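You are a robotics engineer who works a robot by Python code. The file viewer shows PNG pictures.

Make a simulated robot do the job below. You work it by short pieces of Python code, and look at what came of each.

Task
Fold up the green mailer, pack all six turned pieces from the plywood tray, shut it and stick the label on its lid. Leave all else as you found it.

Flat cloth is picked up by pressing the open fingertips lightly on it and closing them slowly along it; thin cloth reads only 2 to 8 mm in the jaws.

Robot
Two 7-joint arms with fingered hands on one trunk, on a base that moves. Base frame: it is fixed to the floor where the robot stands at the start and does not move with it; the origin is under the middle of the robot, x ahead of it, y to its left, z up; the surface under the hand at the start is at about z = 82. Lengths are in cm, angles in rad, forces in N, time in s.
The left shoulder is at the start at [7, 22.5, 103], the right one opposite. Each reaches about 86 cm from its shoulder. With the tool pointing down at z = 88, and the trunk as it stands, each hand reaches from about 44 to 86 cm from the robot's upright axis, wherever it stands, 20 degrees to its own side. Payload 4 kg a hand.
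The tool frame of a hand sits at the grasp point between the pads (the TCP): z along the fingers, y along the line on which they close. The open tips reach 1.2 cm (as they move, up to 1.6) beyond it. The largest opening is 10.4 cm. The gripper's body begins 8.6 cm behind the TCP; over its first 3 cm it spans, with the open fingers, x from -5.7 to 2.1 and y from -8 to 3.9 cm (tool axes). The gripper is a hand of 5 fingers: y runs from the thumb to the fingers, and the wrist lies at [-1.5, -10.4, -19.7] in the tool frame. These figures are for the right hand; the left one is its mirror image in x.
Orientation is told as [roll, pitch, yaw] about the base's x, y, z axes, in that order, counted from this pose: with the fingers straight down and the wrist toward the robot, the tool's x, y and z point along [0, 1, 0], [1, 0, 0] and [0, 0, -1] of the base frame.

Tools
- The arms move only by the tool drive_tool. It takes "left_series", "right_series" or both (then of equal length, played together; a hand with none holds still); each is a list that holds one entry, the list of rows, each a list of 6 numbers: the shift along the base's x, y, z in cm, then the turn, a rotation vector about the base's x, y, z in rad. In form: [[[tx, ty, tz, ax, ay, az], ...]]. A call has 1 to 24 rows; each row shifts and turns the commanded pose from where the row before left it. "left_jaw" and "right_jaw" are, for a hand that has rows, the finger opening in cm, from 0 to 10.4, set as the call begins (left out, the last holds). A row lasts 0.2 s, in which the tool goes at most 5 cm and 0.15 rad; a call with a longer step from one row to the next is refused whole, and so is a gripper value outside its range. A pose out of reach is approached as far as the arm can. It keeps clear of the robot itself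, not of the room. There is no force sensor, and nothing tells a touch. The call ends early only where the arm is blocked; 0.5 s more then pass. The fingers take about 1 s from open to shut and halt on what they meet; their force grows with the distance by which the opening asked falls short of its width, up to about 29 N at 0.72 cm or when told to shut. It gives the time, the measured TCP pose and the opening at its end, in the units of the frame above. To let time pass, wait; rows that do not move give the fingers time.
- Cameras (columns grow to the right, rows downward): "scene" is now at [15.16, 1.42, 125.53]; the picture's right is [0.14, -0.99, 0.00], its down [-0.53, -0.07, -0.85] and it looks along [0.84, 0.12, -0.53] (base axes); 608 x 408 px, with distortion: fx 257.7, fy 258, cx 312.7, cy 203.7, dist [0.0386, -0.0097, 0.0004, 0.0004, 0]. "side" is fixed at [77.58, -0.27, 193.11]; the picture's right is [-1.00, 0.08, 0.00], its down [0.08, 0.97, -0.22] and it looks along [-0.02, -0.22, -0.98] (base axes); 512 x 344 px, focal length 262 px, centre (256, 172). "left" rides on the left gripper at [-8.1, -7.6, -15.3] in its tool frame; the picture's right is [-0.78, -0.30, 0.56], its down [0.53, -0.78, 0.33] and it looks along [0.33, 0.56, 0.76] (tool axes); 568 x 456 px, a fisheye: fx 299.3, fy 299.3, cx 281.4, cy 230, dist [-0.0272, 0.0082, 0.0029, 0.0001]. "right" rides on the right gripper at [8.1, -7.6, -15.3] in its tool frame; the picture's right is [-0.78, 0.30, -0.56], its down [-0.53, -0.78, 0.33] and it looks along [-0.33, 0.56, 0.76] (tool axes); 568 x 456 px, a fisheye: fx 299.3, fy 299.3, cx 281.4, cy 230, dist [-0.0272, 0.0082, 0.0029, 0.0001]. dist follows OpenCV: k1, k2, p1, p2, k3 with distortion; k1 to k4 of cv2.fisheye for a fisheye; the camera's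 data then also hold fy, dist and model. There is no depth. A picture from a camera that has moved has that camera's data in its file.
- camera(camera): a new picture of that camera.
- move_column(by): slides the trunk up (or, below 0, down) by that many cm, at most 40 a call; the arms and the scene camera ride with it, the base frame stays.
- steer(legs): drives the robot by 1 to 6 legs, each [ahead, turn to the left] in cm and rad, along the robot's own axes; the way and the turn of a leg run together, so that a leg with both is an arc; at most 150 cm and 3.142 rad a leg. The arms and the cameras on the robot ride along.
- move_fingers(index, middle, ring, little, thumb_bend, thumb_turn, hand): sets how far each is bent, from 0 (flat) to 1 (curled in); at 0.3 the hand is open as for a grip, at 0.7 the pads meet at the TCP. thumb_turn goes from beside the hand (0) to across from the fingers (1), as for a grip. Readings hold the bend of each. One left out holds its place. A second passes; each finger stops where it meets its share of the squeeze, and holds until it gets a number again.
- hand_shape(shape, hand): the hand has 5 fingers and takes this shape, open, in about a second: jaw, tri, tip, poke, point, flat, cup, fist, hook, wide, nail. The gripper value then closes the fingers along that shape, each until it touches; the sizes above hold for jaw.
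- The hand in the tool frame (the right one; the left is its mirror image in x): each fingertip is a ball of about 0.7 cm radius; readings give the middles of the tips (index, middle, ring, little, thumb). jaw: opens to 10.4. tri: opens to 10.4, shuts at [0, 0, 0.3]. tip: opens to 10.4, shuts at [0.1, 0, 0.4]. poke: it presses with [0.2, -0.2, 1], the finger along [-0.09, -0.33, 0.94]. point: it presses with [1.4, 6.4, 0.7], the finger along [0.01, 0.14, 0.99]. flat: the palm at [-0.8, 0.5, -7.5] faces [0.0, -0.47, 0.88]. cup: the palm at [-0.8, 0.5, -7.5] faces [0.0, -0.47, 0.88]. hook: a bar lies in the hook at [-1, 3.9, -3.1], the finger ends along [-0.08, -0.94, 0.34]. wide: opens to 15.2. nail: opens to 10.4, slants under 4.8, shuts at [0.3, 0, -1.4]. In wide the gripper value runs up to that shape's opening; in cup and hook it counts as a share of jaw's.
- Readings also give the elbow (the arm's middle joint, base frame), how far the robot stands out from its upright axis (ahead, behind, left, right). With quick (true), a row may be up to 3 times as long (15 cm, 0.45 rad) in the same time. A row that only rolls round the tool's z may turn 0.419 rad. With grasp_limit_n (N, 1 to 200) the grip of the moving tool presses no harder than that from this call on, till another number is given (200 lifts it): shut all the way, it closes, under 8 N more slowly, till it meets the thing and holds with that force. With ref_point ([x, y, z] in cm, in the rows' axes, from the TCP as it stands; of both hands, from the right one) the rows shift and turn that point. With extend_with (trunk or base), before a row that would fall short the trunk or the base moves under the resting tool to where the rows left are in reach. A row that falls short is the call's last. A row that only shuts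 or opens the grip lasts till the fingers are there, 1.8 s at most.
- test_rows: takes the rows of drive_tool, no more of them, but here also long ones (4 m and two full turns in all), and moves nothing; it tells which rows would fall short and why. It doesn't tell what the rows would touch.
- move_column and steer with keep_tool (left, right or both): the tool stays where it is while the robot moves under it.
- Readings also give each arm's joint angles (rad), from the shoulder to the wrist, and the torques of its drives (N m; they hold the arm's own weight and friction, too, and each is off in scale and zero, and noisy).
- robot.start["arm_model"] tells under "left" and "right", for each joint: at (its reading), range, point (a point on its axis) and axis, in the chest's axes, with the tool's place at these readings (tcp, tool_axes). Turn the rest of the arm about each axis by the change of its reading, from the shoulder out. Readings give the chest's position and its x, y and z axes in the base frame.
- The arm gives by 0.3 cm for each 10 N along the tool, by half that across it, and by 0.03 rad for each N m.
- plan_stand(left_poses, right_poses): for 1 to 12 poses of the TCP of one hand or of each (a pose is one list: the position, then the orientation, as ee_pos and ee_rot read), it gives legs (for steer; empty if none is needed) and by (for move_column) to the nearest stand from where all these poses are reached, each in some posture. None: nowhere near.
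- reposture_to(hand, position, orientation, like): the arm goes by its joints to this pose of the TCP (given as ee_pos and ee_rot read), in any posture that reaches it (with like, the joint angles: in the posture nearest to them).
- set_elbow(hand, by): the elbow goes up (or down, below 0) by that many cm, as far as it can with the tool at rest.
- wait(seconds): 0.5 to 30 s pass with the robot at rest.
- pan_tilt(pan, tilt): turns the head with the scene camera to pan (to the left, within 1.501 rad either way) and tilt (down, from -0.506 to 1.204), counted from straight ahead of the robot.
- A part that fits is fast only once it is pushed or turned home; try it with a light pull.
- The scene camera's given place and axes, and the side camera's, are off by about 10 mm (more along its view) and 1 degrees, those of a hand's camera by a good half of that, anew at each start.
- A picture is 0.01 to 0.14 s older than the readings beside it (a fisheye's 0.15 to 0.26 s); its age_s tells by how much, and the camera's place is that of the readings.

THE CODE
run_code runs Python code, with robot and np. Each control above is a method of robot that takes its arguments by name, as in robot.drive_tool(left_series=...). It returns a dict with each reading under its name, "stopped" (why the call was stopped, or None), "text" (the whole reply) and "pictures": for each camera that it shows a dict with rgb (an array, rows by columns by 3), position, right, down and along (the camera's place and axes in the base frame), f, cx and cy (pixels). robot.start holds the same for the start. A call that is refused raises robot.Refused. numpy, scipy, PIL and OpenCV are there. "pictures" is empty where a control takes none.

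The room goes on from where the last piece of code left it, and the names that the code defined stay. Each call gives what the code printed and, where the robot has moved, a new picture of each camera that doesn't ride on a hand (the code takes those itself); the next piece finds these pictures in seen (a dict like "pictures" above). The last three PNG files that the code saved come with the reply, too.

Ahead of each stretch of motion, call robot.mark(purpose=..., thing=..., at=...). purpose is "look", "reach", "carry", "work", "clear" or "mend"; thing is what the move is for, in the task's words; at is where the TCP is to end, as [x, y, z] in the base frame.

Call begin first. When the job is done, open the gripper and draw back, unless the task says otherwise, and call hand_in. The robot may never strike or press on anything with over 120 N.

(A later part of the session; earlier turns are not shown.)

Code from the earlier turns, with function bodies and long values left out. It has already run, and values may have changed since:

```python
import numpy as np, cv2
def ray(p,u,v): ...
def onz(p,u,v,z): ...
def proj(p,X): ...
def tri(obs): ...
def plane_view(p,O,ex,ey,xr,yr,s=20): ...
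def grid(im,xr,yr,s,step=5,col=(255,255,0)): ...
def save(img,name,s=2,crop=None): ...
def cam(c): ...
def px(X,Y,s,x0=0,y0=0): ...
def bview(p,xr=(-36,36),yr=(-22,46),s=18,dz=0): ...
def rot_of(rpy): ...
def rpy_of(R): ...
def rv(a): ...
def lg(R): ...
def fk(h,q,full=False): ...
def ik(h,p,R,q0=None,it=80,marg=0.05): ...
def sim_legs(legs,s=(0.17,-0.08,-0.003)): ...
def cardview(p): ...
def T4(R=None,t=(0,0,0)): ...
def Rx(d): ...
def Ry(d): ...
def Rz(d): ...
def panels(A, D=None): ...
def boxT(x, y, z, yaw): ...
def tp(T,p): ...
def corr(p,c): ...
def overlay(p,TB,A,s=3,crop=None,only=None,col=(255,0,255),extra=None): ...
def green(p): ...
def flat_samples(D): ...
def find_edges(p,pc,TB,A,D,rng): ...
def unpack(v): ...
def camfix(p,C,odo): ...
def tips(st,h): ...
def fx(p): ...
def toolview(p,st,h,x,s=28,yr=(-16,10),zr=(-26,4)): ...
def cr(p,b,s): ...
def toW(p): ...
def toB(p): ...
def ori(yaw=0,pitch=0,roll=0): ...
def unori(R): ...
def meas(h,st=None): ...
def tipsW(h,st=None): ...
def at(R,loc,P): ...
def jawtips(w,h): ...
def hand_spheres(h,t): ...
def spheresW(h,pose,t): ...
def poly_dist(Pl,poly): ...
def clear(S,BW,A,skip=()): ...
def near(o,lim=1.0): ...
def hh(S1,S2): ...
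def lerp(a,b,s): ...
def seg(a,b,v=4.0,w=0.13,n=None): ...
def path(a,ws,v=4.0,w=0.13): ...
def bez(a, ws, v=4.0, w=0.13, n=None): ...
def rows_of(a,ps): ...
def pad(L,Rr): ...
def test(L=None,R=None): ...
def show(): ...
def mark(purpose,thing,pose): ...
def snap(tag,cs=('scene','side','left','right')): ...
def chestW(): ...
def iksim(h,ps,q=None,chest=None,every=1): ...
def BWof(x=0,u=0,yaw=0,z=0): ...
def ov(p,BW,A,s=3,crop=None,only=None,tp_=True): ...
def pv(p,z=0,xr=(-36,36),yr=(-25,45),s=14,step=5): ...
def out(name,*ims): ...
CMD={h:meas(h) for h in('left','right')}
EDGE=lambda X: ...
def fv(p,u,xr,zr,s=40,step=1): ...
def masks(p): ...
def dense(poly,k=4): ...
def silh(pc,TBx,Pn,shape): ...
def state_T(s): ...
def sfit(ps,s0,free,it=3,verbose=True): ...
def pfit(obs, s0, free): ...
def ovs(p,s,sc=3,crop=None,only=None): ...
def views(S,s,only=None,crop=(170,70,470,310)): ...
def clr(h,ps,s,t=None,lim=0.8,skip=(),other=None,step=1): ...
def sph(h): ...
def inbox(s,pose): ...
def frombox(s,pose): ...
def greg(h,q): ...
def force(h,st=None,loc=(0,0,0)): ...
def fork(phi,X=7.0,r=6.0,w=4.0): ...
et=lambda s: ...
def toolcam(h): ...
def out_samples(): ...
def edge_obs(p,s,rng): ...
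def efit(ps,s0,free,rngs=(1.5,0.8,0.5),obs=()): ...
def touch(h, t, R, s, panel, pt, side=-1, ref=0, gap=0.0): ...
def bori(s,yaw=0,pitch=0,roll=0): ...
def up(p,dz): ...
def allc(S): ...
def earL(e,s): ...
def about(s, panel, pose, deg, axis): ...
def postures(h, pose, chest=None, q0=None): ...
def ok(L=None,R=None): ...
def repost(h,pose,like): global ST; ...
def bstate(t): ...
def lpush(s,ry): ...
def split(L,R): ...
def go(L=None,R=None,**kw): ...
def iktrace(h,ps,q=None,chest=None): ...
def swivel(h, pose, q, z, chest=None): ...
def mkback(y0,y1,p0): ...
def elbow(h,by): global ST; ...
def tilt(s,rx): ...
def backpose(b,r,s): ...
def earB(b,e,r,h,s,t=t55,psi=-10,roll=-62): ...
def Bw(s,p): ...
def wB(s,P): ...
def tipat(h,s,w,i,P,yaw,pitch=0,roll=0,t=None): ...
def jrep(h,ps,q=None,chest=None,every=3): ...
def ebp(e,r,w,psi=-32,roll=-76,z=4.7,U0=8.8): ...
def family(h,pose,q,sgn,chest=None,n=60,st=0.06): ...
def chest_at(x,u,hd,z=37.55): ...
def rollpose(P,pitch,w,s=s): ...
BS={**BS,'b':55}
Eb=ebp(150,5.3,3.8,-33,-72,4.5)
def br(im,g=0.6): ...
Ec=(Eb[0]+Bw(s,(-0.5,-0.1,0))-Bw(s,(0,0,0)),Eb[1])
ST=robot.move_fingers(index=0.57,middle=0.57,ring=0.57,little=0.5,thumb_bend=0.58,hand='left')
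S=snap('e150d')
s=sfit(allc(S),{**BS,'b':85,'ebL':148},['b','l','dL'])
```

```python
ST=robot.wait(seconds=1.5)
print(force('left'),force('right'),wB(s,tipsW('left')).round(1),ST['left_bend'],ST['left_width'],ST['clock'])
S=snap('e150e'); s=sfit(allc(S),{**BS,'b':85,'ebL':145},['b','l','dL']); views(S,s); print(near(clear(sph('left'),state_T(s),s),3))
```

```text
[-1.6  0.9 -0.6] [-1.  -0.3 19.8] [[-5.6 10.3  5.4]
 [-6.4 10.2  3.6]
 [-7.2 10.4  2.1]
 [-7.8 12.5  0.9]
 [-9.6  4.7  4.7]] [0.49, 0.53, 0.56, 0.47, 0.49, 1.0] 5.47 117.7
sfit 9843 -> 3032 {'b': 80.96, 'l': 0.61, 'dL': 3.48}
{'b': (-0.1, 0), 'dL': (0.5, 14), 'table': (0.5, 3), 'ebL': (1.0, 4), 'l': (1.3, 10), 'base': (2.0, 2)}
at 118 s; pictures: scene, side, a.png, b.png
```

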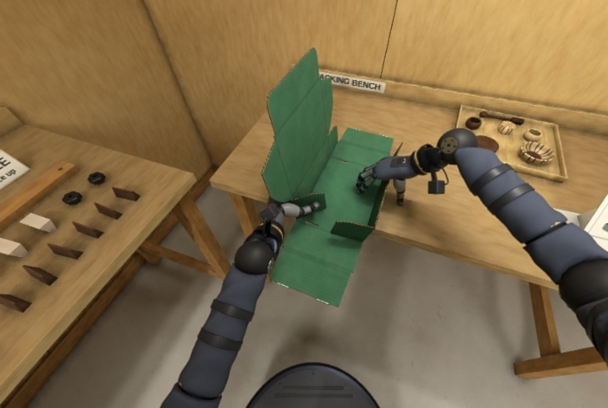

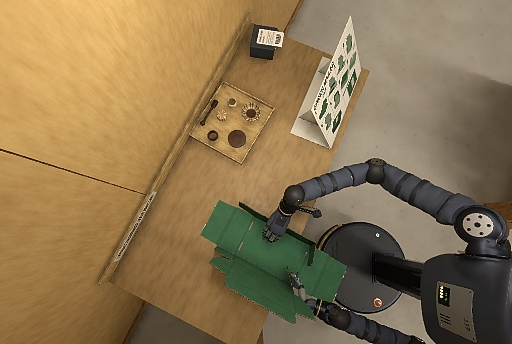

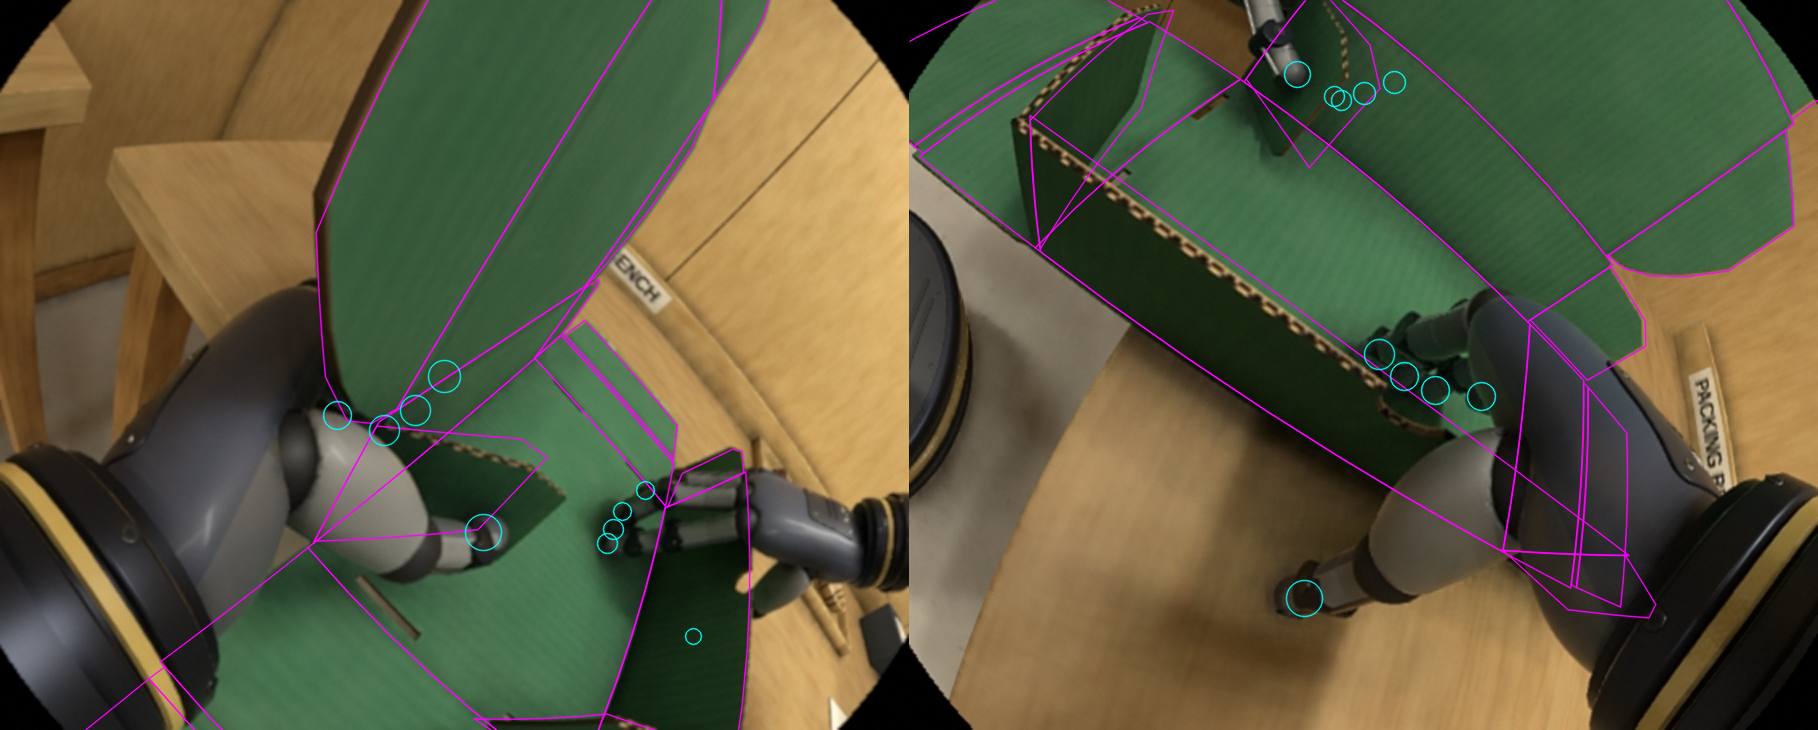

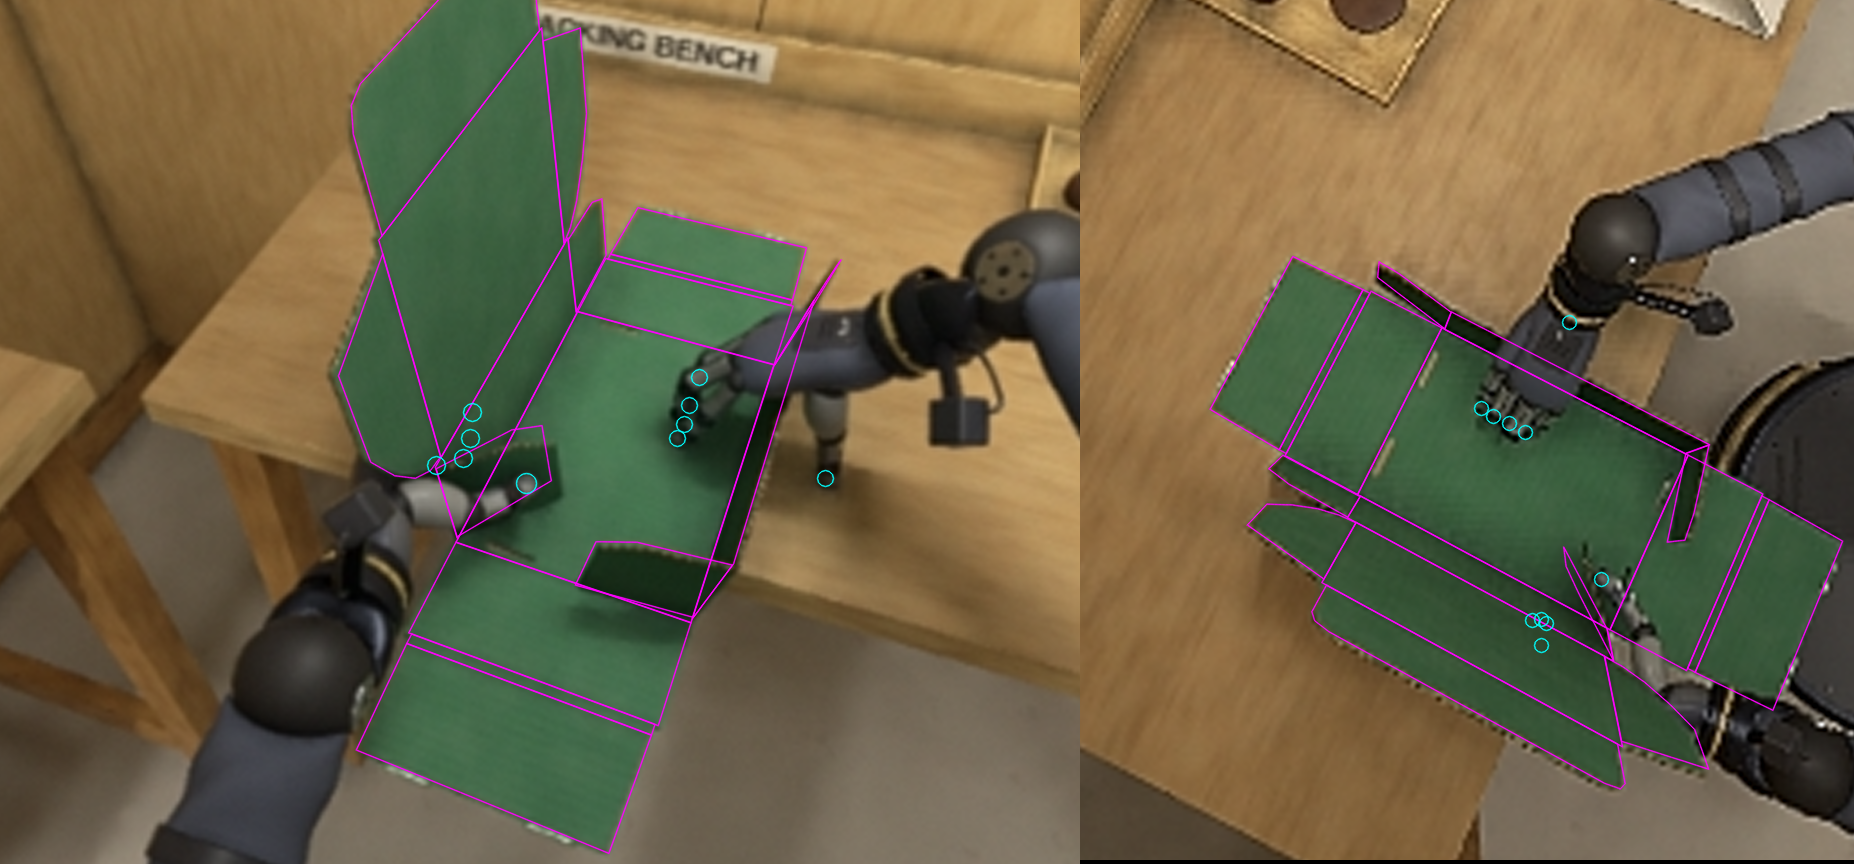

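```python
def turn(pose,P,R): return (P+R@(pose[0]-P),R@pose[1])
piv=tipsW('left')[1]
Ed=turn(CMD['left'],piv,Rz(17)); Ed=(Ed[0]+Bw(s,(-0.2,0.3,0))-Bw(s,(0,0,0)),Ed[1])
Pd=seg(CMD['left'],Ed,n=3); jrep('left',Pd); clr('left',Pd,{**s,'ebL':140},lim=0.6)
mark('work','back-left ear of the green mailer',Ed)
go(Pd,None)
print(force('left'),force('right'),wB(s,tipsW('left')).round(1),ST['left_bend'],ST['left_width'],ST['clock'])
S=snap('e150f'); s=sfit(allc(S),{**BS,'b':85,'ebL':148},['b','l','dL']); views(S,s); print(near(clear(sph('left'),state_T(s),s),3))
```

```text
0 [-0.12 -0.17 -0.27  1.84 -0.27 -0.45  1.45] e 0.0 elb [-14. -64.   5.] marg 0.23
   2 [-0.17 -0.39 -0.22  1.8  -0.75 -0.39  1.72] e 0.0 elb [ -7. -63.   7.] marg 0.01
  left 0 [-15.6 -11.    4.6] {'b': (0.1, 0), 'ebL': (0.3, 4), 'table': (0.4, 3), 'dL': (0.6, 20)} 
  left 1 [-15.6 -10.8   4.6] {'ebL': (0.0, 4), 'dL': (0.1, 20), 'b': (0.2, 1), 'table': (0.4, 3)} 
  left 2 [-15.6 -10.7   4.6] {'ebL': (-0.2, 4), 'dL': (-0.1, 20), 'b': (0.3, 1), 'table': (0.4, 3)} 
left p [-15.68 -10.77   4.81] ypr [ 70.7   0.2 -72.4] err [-0.08 -0.11  0.21] [ 0.4 -0.1  0.1] w 4.47 q [0.171, 0.227, -0.834, 1.799, -0.857, -0.97, 2.557] elb [-28. -59.   6.]
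right p [ 1.78 -2.17  1.  ] ypr [87.5  2.3 -0.9] err [-0.3   0.15  1.25] [ 1.   2.3 -0.2] w 9.41 q [0.744, 0.607, -0.724, 1.375, 1.363, -1.182, -0.843] elb [ 33. -25.  18.]
[-1.1 -2.6 -0.1] [-1.  -0.2 18.9] [[-6.1 10.1  5.3]
 [-6.7 10.   3.6]
 [-7.5 10.5  2.1]
 [-8.7 12.3  1. ]
 [-8.1  4.6  4.6]] [0.55, 0.58, 0.56, 0.47, 0.51, 1.0] 4.47 119.9
sfit 6484 -> 3844 {'b': 81.48, 'l': 2.05, 'dL': 10.43}
{'b': (-0.3, 0), 'dL': (0.1, 20), 'ebL': (0.5, 4), 'table': (0.6, 3), 'l': (1.0, 10), 'base': (2.1, 2), 'oL': (2.7, 20)}
at 120 s; pictures: scene, side, a.png, b.png
```

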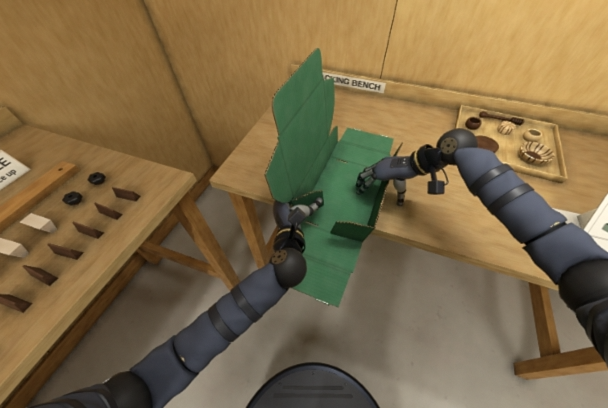

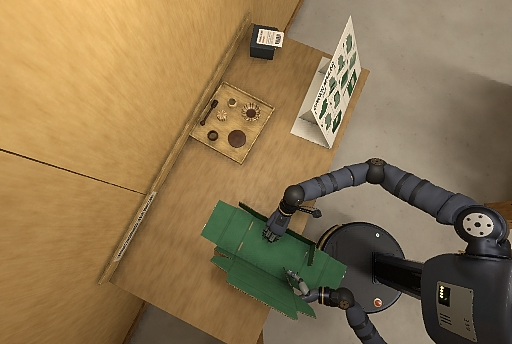

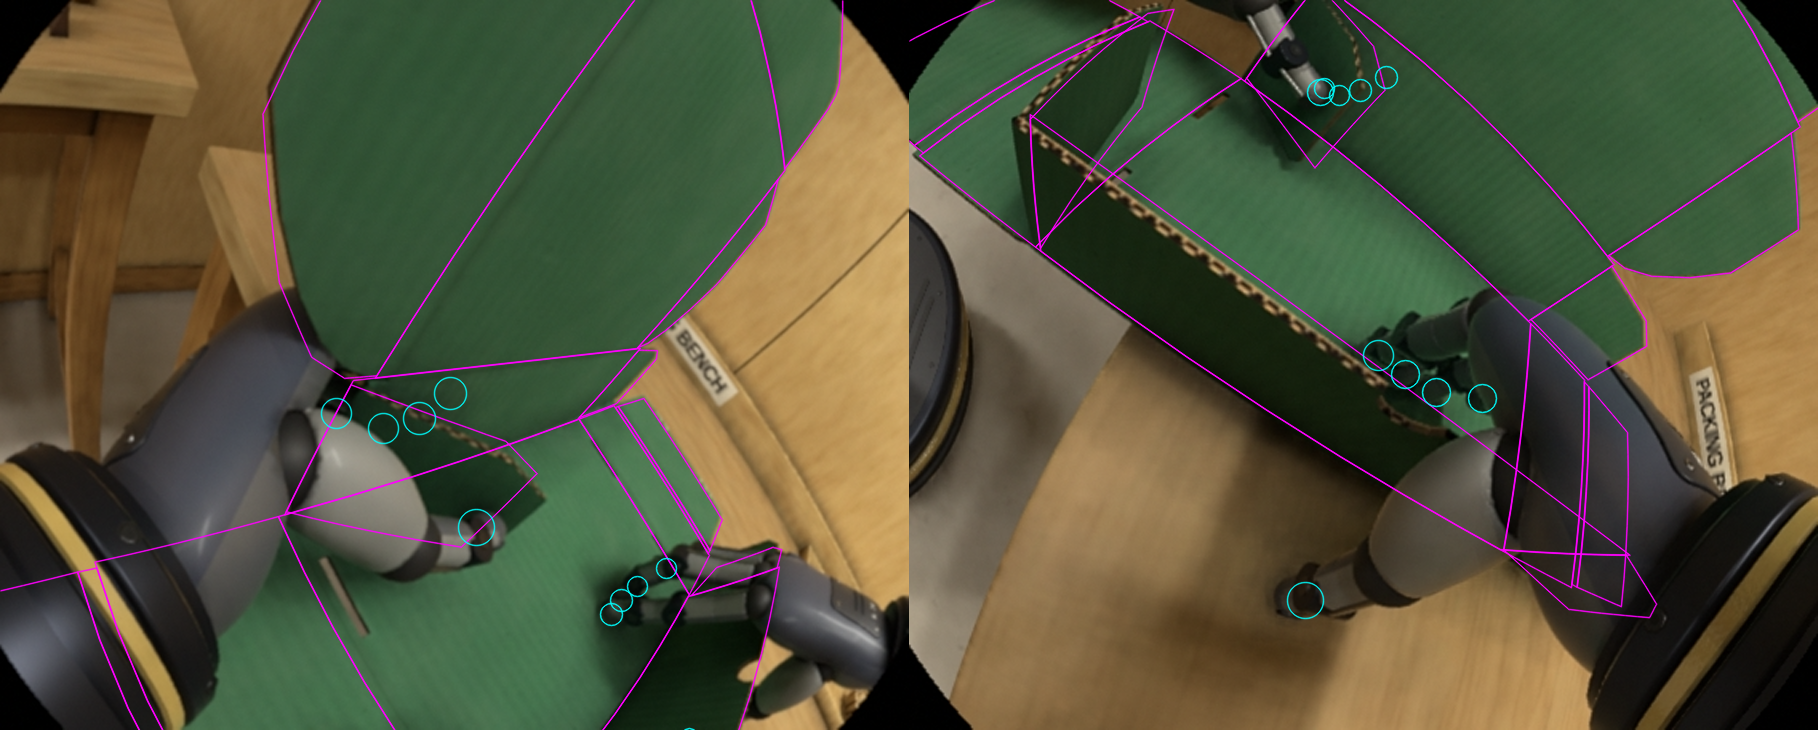

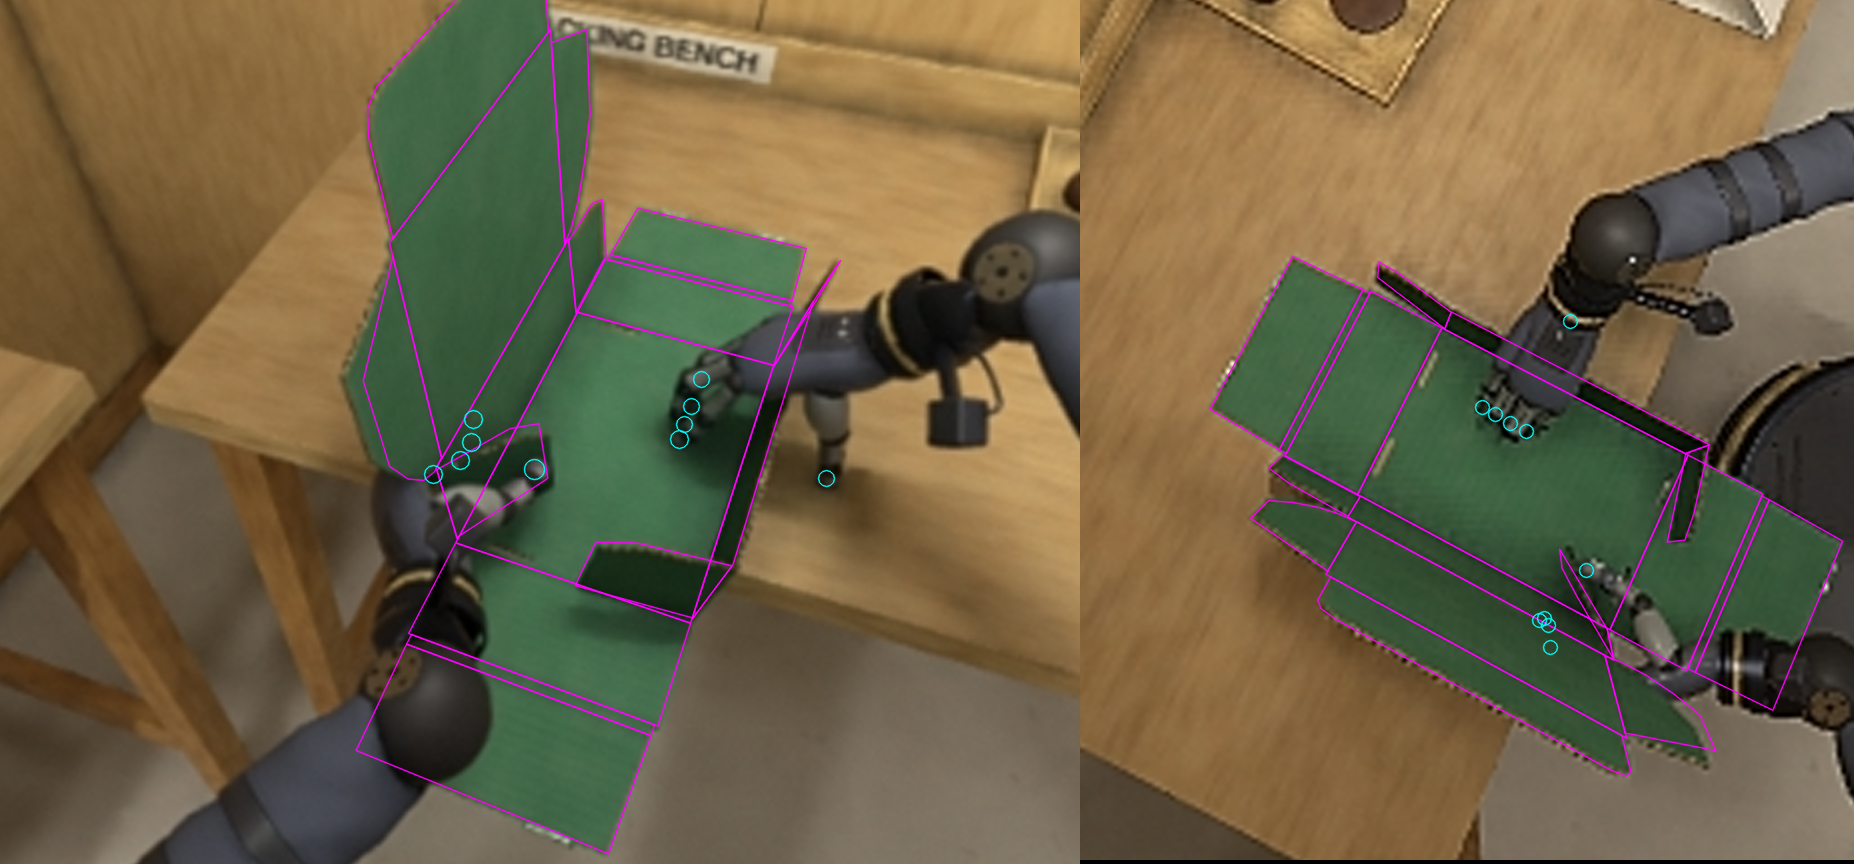

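```python
BS={**BS,'ebL':77,'b':55}
pr=meas('right'); print(wB(s,pr[0]),wB(s,CMD['right'][0]),wB(s,tipsW('right')).round(1))
def dB(s,v): return state_T(s)[:3,:3]@np.array(v,float)
for du in (0,1.5,2,2.5,3,3.5):
    p=(pr[0]+dB(s,(0,du,0)),pr[1]); Sx=spheresW('right',p,ST['right_fingertips'])
    print(du,[(f,near(clear(Sx,state_T(s),{**s,'f':f}),3).get('f')) for f in(80,85,90)])
# thumb outline from the right camera, on the tool plane x=0.1
save(br(S['right']['rgb']),'a.png',4,(220,200,470,420))
save(br(S['scene']['rgb']),'b.png',10,(345,140,445,240))
```

```text
[ 2.162 -9.169  1.   ] [ 2.027 -9.476 -0.25 ] [[  1.5  -3.7   0.9]
 [  3.2  -3.6   0.9]
 [  4.9  -3.7   1.2]
 [  6.3  -3.8   3. ]
 [  2.3 -14.8   0.5]]
0 [(80, (0.9, 20)), (85, (0.6, 20)), (90, (0.2, 20))]
1.5 [(80, (-0.0, 14)), (85, (0.5, 14)), (90, (0.9, 20))]
2 [(80, (-0.4, 14)), (85, (0.0, 14)), (90, (0.6, 14))]
2.5 [(80, (-0.7, 14)), (85, (-0.4, 14)), (90, (0.2, 14))]
3 [(80, (-1.2, 14)), (85, (-0.7, 14)), (90, (-0.3, 14))]
3.5 [(80, (-1.7, 14)), (85, (-1.0, 14)), (90, (-0.6, 14))]
at 120 s; pictures: a.png, b.png
```

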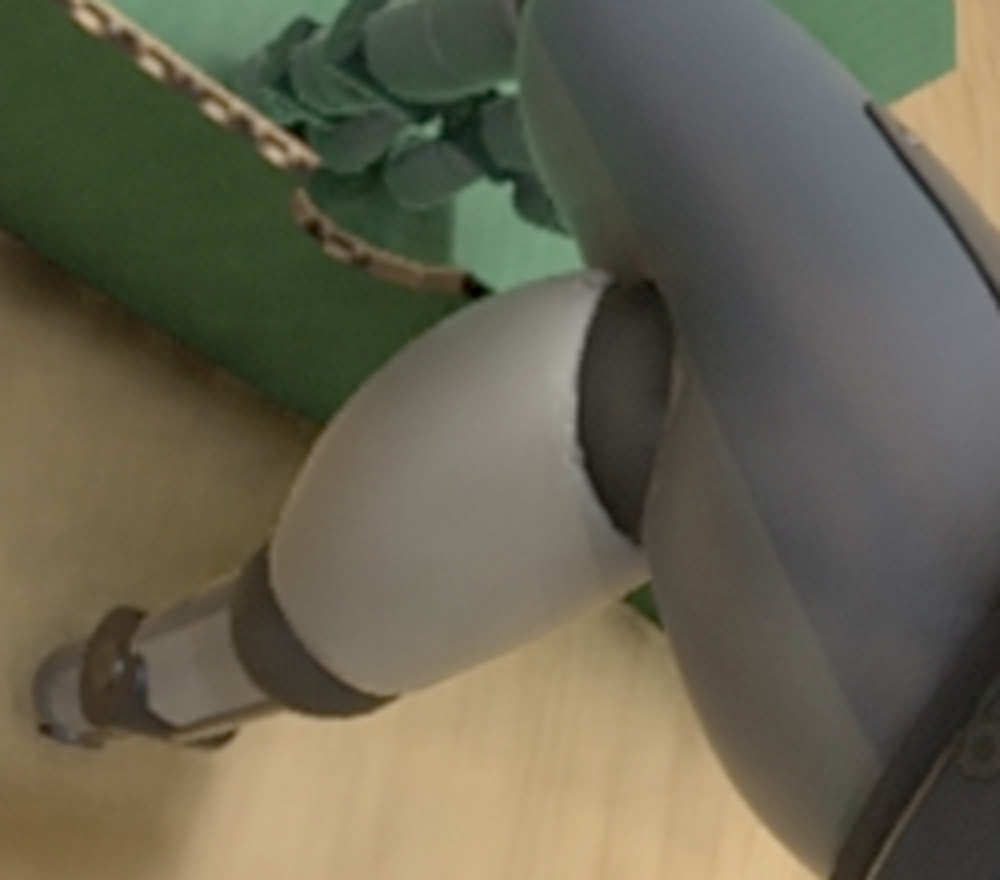

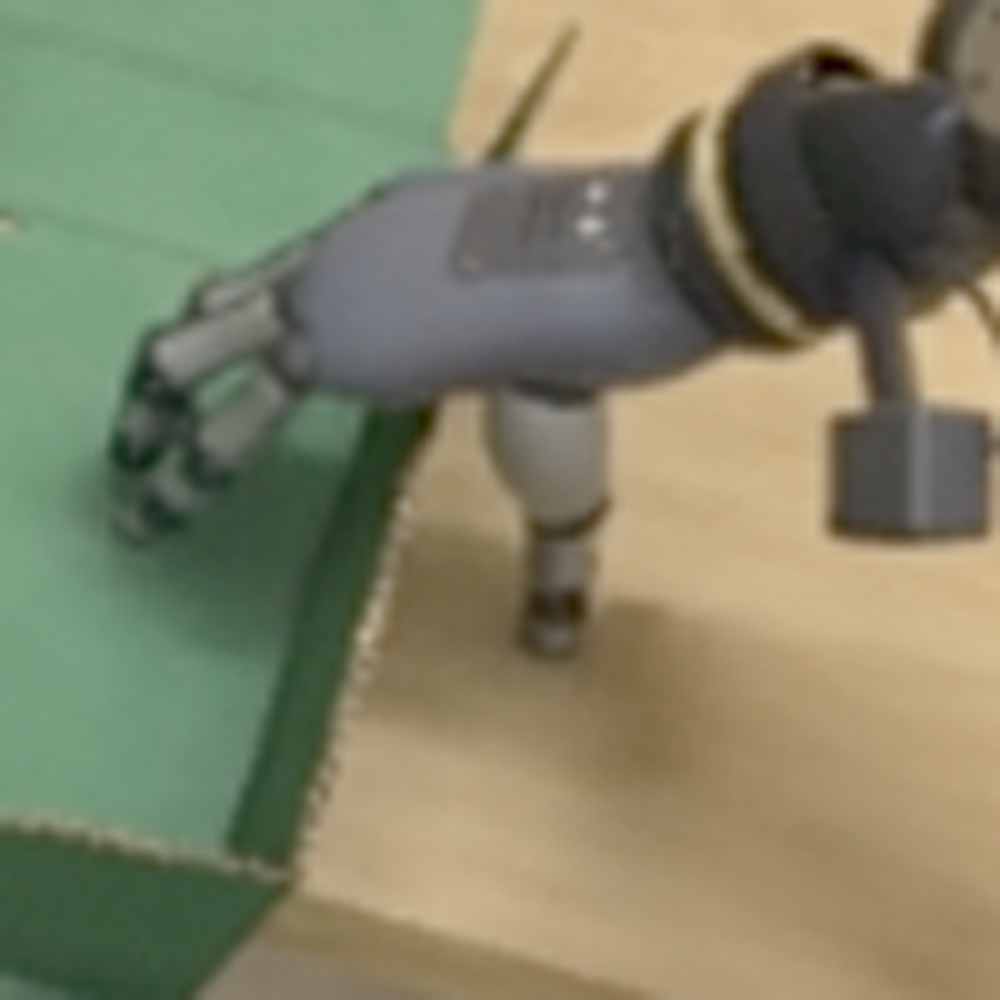

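```python
c=CMD['right']; Rn=c[1]@Rx(0)
Rn=rv(np.radians(-3)*state_T(s)[:3,0])@c[1]
H1=(c[0]+dB(s,(0.2,2.3,0.3)),Rn)
print(unori(Rn), wB(s,H1[0]+np.array(ST['right_fingertips'])@Rn.T).round(2))
Ph=[up(c,1.0),(c[0]+dB(s,(0.05,0.6,1.85)),lerp(c,H1,0.4)[1]),(c[0]+dB(s,(0.2,1.9,1.9)),Rn),up(H1,1.2),up(H1,0.5),H1]
mark('work','base and front wall of the green mailer',H1)
go(None,Ph)
print(force('left'),force('right'),wB(s,tipsW('right')).round(1))
S=snap('hold2'); s=efit(allc(S),{**BS,'b':82,'ebL':142,'f':88,'dL':4},['x','u','yaw','f','b']); views(S,s)
```

```text
[87.684 -3.     0.047] [[  1.58  -1.71  -0.59]
 [  3.24  -1.64  -0.63]
 [  4.93  -1.66  -0.27]
 [  6.36  -1.62   1.45]
 [  2.34 -12.78   0.05]]
left p [-15.6  -10.85   4.72] ypr [ 70.6   0.2 -72.4] err [-0.   -0.2   0.12] [ 0.4 -0.1  0. ] w 3.82 q [0.171, 0.225, -0.833, 1.798, -0.857, -0.969, 2.557] elb [-28. -59.   6.]
right p [-0.25 -2.07  1.2 ] ypr [87.3 -1.5 -0.7] err [-0.04 -0.08  1.15] [ 0.8  1.4 -0.4] w 9.17 q [0.808, 0.543, -0.778, 1.335, 1.285, -1.222, -0.77] elb [ 31. -23.  19.]
[-0.9  0.2 -0.9] [ 2.8 -1.4 19.5] [[  1.5  -1.7   0.7]
 [  3.1  -2.    0.8]
 [  4.9  -1.6   1.1]
 [  6.3  -1.7   2.8]
 [  2.1 -12.8   1.1]]
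efit n [133, 123, 52, 46] rms 1.72 {'x': (-7.06, 0.0), 'u': (-3.72, 0.0), 'yaw': (87.57, 0.1), 'f': (88.82, 0.3), 'b': (82.36, 0.1)}
at 122 s; pictures: scene, side, a.png, b.png
```

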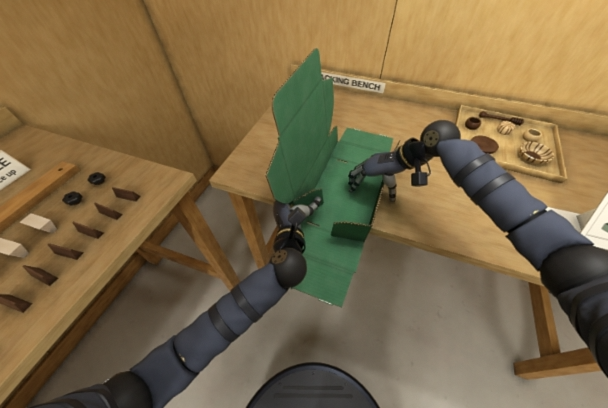

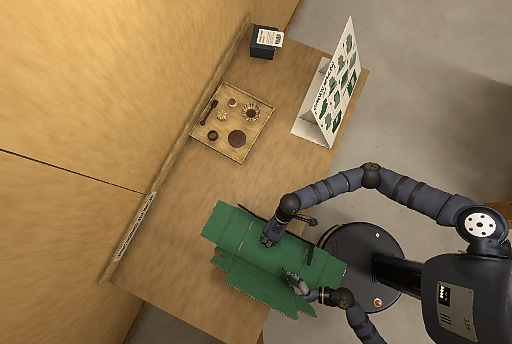

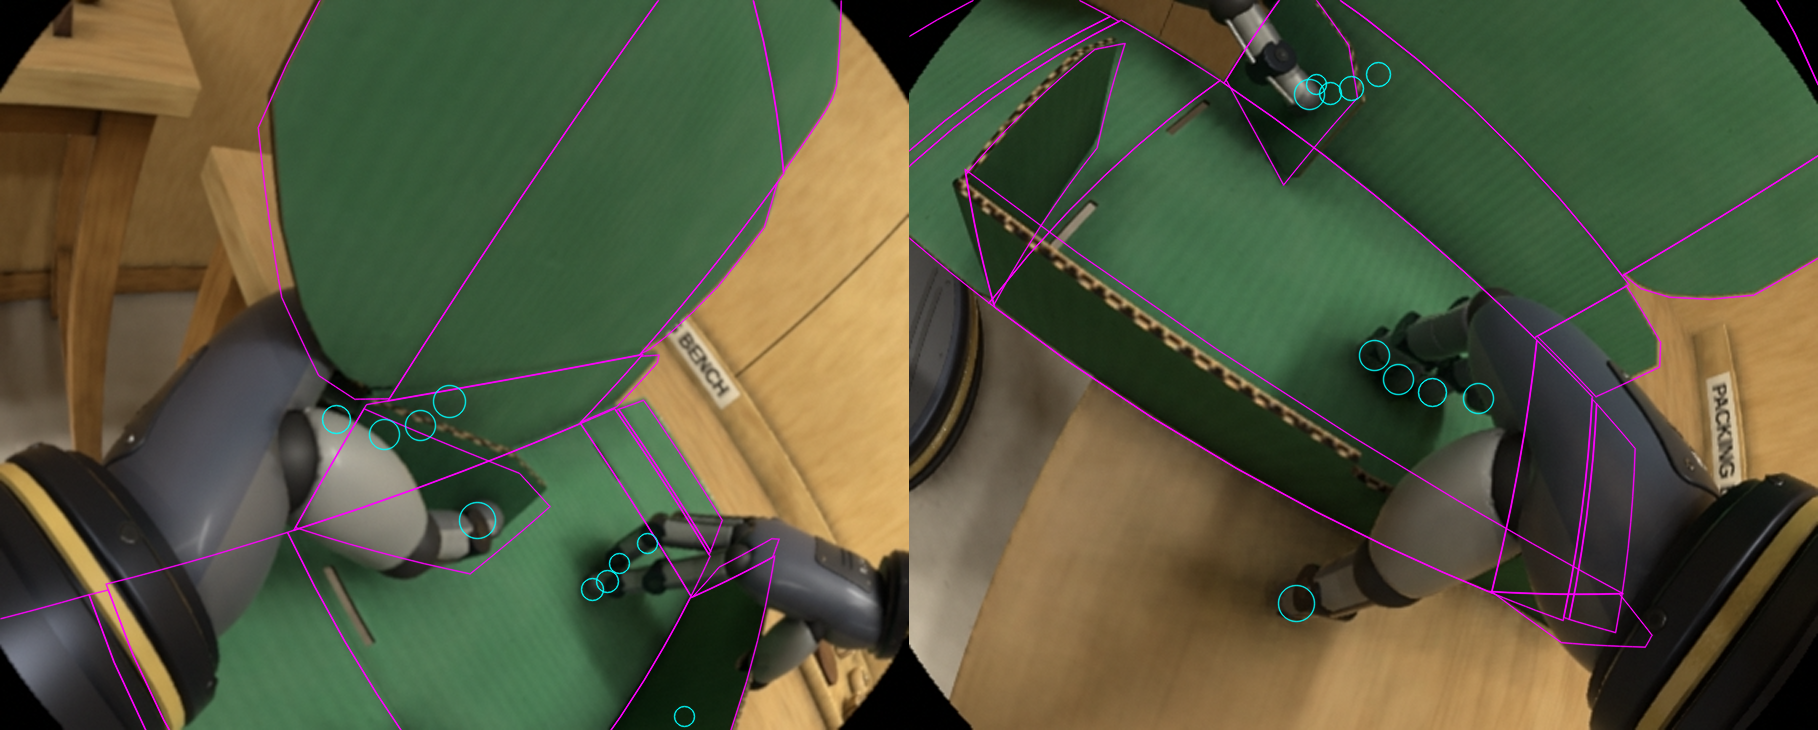

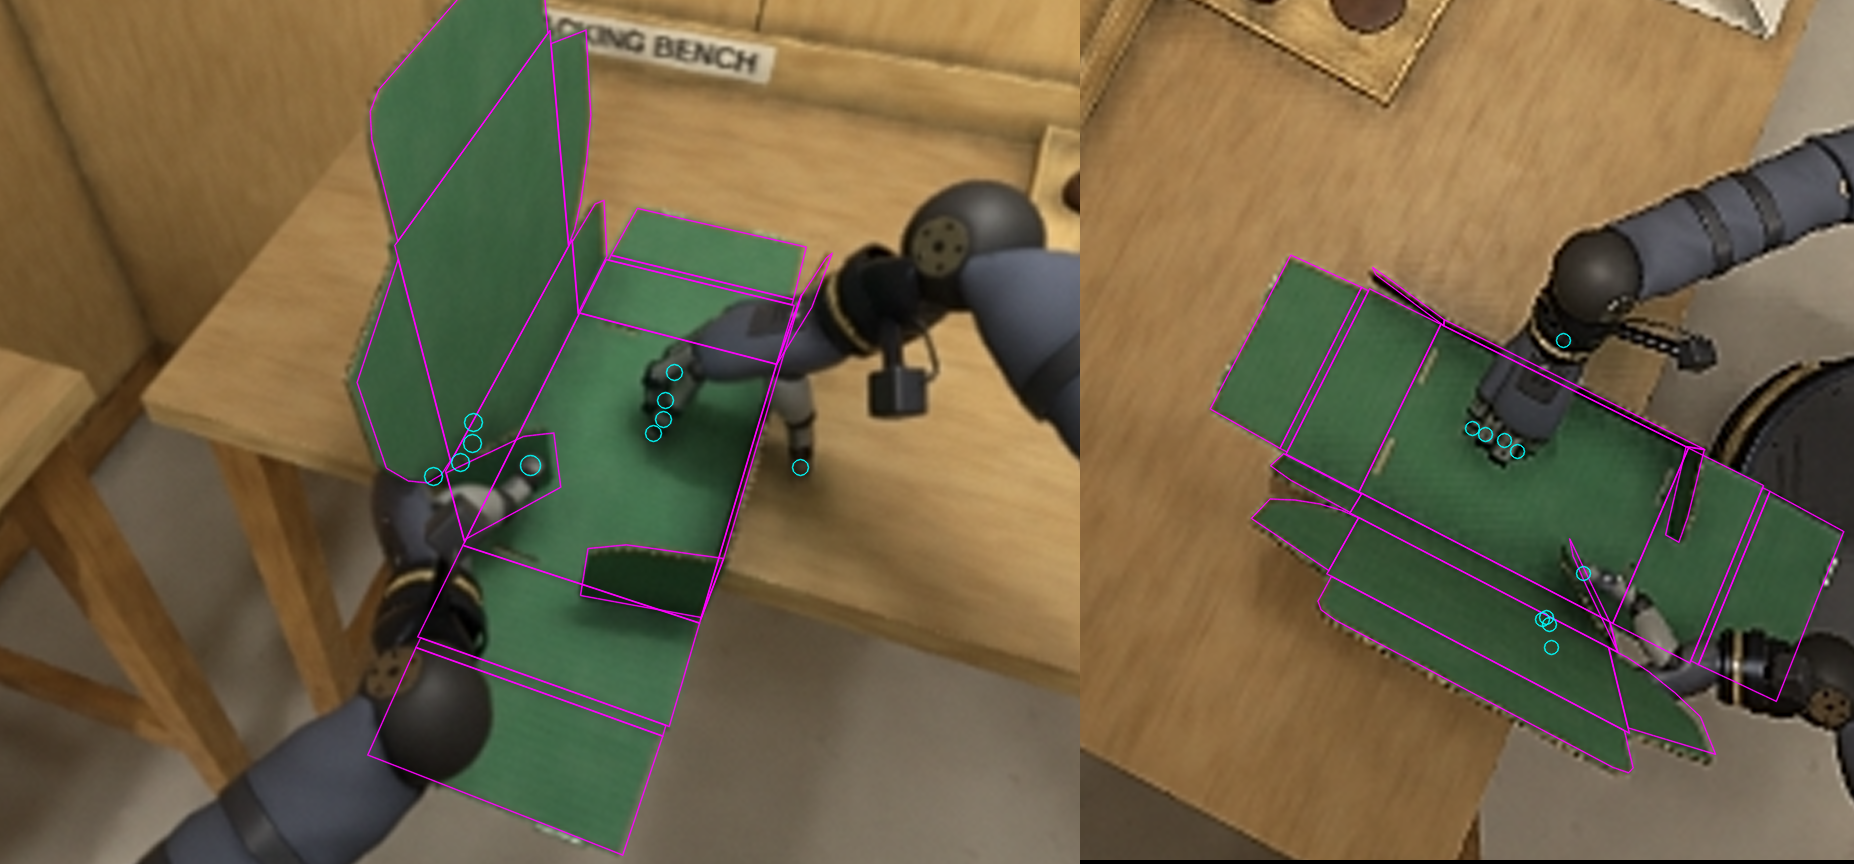

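```python
BS={**BS,'x':s['x']-0.1,'u':s['u'],'yaw':s['yaw']-0.2,'f':87,'b':55,'ebL':78}; s=dict(BS)
tW=np.array([[-0.63,8.28,-1.4],[1.13,8.27,-1.32],[2.8,8.42,-1.66],[4.56,7.82,-3.87],[-0.05,-8.38,-1.5]])
def rp(X,z,pitch,t=tW,U=0.0,psi=-90,roll=0,i=1): return tipat('left',s,0,i,(X,U,z),psi,pitch,roll,t=t)
c=CMD['left']
W1=(c[0]+dB(s,(-9,0,1.0)),bori(s,-36,0,-66))
W2=tipat('left',s,0,1,(-27,10,7),-62,12,-40,t=tW)
W3=rp(-33,2.0,28,U=2.5,psi=-82,roll=-12)
W4=rp(-30.5,-3.6,30)
W5=rp(-27.2,-3.2,30)
Pw=seg(c,W1,v=3.2)
Pw2=bez(W1,[W2,(W3[0]+dB(s,(-2,0,0)),W3[1]),(W4[0]+dB(s,(-4,0,-2)),W4[1]),W5],v=4,w=0.14)
clr('left',Pw,[{**s,'b':b,'ebL':e} for b,e in((75,120),(65,90),(58,78))],t=jawtips(9,'left'),lim=1.0)
print('--'); clr('left',Pw2,s,t=tW,lim=1.5)
def arc(o,r): a=np.radians(o); return -13-r*np.cos(a),r*np.sin(a)
Pl=[rp(*arc(o,r),p) for o,r,p in[(-3,14.3,31),(8,14.2,33),(19,14.2,35),(30,14.2,37),(41,14.2,39),(52,14.2,40),(63,14.2,41),(74,14.2,42),(84,14.1,42),(92,14.0,42)]]
print(len(Pw),len(Pw2)); jrep('left',Pw+Pw2+Pl,every=2); print(ok(Pw+Pw2+Pl))
```

```text
left 0 [-15.7 -13.6   4.9] {'dL': (0.6, 20)} 
  left 1 [-15.9 -16.6   5.3] {'dL': (-0.2, 10), 'b': (-0.1, 10), 'l': (0.1, 10), 'ebL': (0.1, 10)} 
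  left 2 [-16.  -19.6   5.6] {'ebL': (-0.7, 0), 'b': (-0.4, 0), 'dL': (0.0, 10), 'l': (0.5, 0)} 
--
  left 0 [-15.2 -23.3   5.4] {'dL': (-0.2, 0)} 
  left 10 [ -7.6 -37.4  -8.5] {'iL': (-0.6, 11)} 
3 11
   0 [ 0.14  0.35 -0.84  1.93 -0.73 -0.92  2.47] e 0.0 elb [-31. -61.   7.] marg 0.53
   2 [ 0.1   0.62 -0.87  2.14 -0.5  -0.82  2.37] e 0.0 elb [-38. -65.  10.] marg 0.37
   4 [ 0.03  0.76 -0.97  2.32 -0.55 -0.93  2.19] e 0.0 elb [-41. -69.  13.] marg 0.19
   6 [-0.05  0.82 -1.1   2.4  -0.72 -1.    2.02] e 0.0 elb [-41. -71.  14.] marg 0.11
   8 [-0.14  0.82 -1.23  2.38 -0.94 -1.04  1.87] e 0.0 elb [-41. -73.  14.] marg 0.13
   10 [-0.19  0.78 -1.33  2.26 -1.15 -1.06  1.74] e 0.0 elb [-39. -75.  13.] marg 0.25
   12 [-0.15  0.69 -1.38  2.08 -1.24 -1.04  1.6 ] e 0.0 elb [-37. -73.  11.] marg 0.43
   14 [-0.08  0.65 -1.35  2.13 -1.13 -1.03  1.45] e 0.0 elb [-37. -71.  10.] marg 0.38
   16 [-0.07  0.66 -1.35  2.25 -1.13 -1.06  1.37] e 0.0 elb [-37. -71.  10.] marg 0.27
   18 [-0.01  0.62 -1.31  2.31 -1.07 -1.07  1.28] e 0.0 elb [-37. -69.  10.] marg 0.2
   20 [ 0.1   0.55 -1.26  2.32 -0.92 -1.08  1.17] e 0.0 elb [-36. -65.   9.] marg 0.2
   22 [ 0.21  0.47 -1.2   2.24 -0.79 -1.07  1.12] e 0.0 elb [-35. -61.   8.] marg 0.27
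   23 [ 0.26  0.44 -1.19  2.2  -0.75 -1.05  1.12] e 0.0 elb [-34. -60.   8.] marg 0.32
True
at 122 s; pictures: scene, side
```

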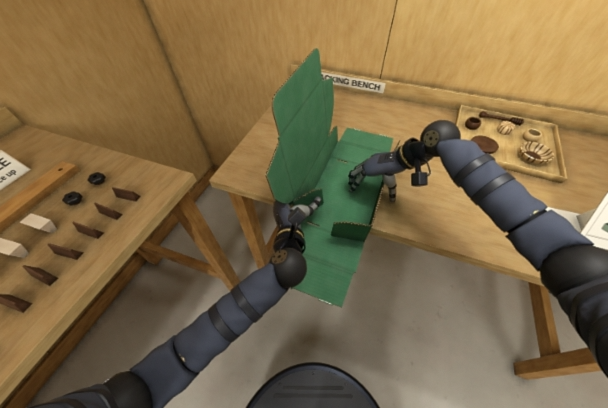

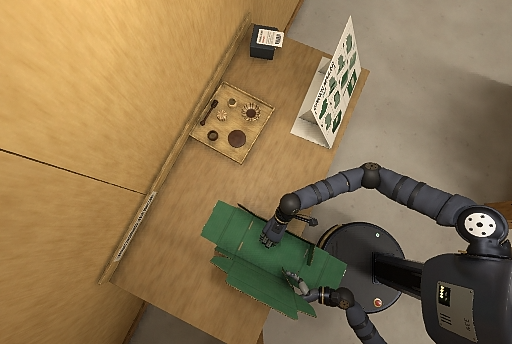

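```python
W1=(c[0]+dB(s,(-9,0.6,0.9)),bori(s,-34,0,-66))
Pw=seg(c,W1,v=3.2); W5=rp(-27.3,-3.9,30)
Pw2=bez(W1,[W2,(W3[0]+dB(s,(-2,0,0)),W3[1]),(W4[0]+dB(s,(-4,0,-2)),W4[1]),W5],v=4,w=0.14)
mark('clear','back-left ear of the green mailer',W1)
go(Pw,None,lj=9,quiet=True)
mark('reach','left side wall of the green mailer',W5)
go(Pw2,None,lj=15.2)
print(force('left'),force('right'),wB(s,tipsW('left')).round(1))
S=snap('under'); s=efit(allc(S),{**BS},['x','u','yaw','f','b','oL']); views(S,s)
```

```text
left p [ -7.55 -37.63  -9.06] ypr [-2.2 30.1  0.1] err [ 0.03 -0.09  0.12] [0.1 0.1 0.4] w 15.22 q [-0.086, 0.634, -1.356, 2.037, -1.161, -1.009, 1.52] elb [-36. -71.  10.]
right p [-0.4  -1.81  1.19] ypr [87.3 -1.  -0.7] err [-0.19  0.18  1.14] [ 0.8  1.9 -0.3] w 9.33 q [0.803, 0.543, -0.773, 1.335, 1.29, -1.215, -0.777] elb [ 31. -23.  19.]
[ 0.5 -1.6  0.8] [-0.5 -0.6 17.4] [[-27.5  -1.7  -3.6]
 [-27.4  -0.   -3.8]
 [-27.5   1.5  -3.4]
 [-29.2   3.3  -2. ]
 [-42.   -1.2 -12. ]]
efit n [151, 125, 152, 45] rms 1.41 {'x': (-7.39, 0.0), 'u': (-3.64, 0.0), 'yaw': (87.64, 0.1), 'f': (89.21, 0.3), 'b': (54.79, 0.1), 'oL': (1.57, 0.2)}
at 126 s; pictures: scene, side, a.png, b.png
```

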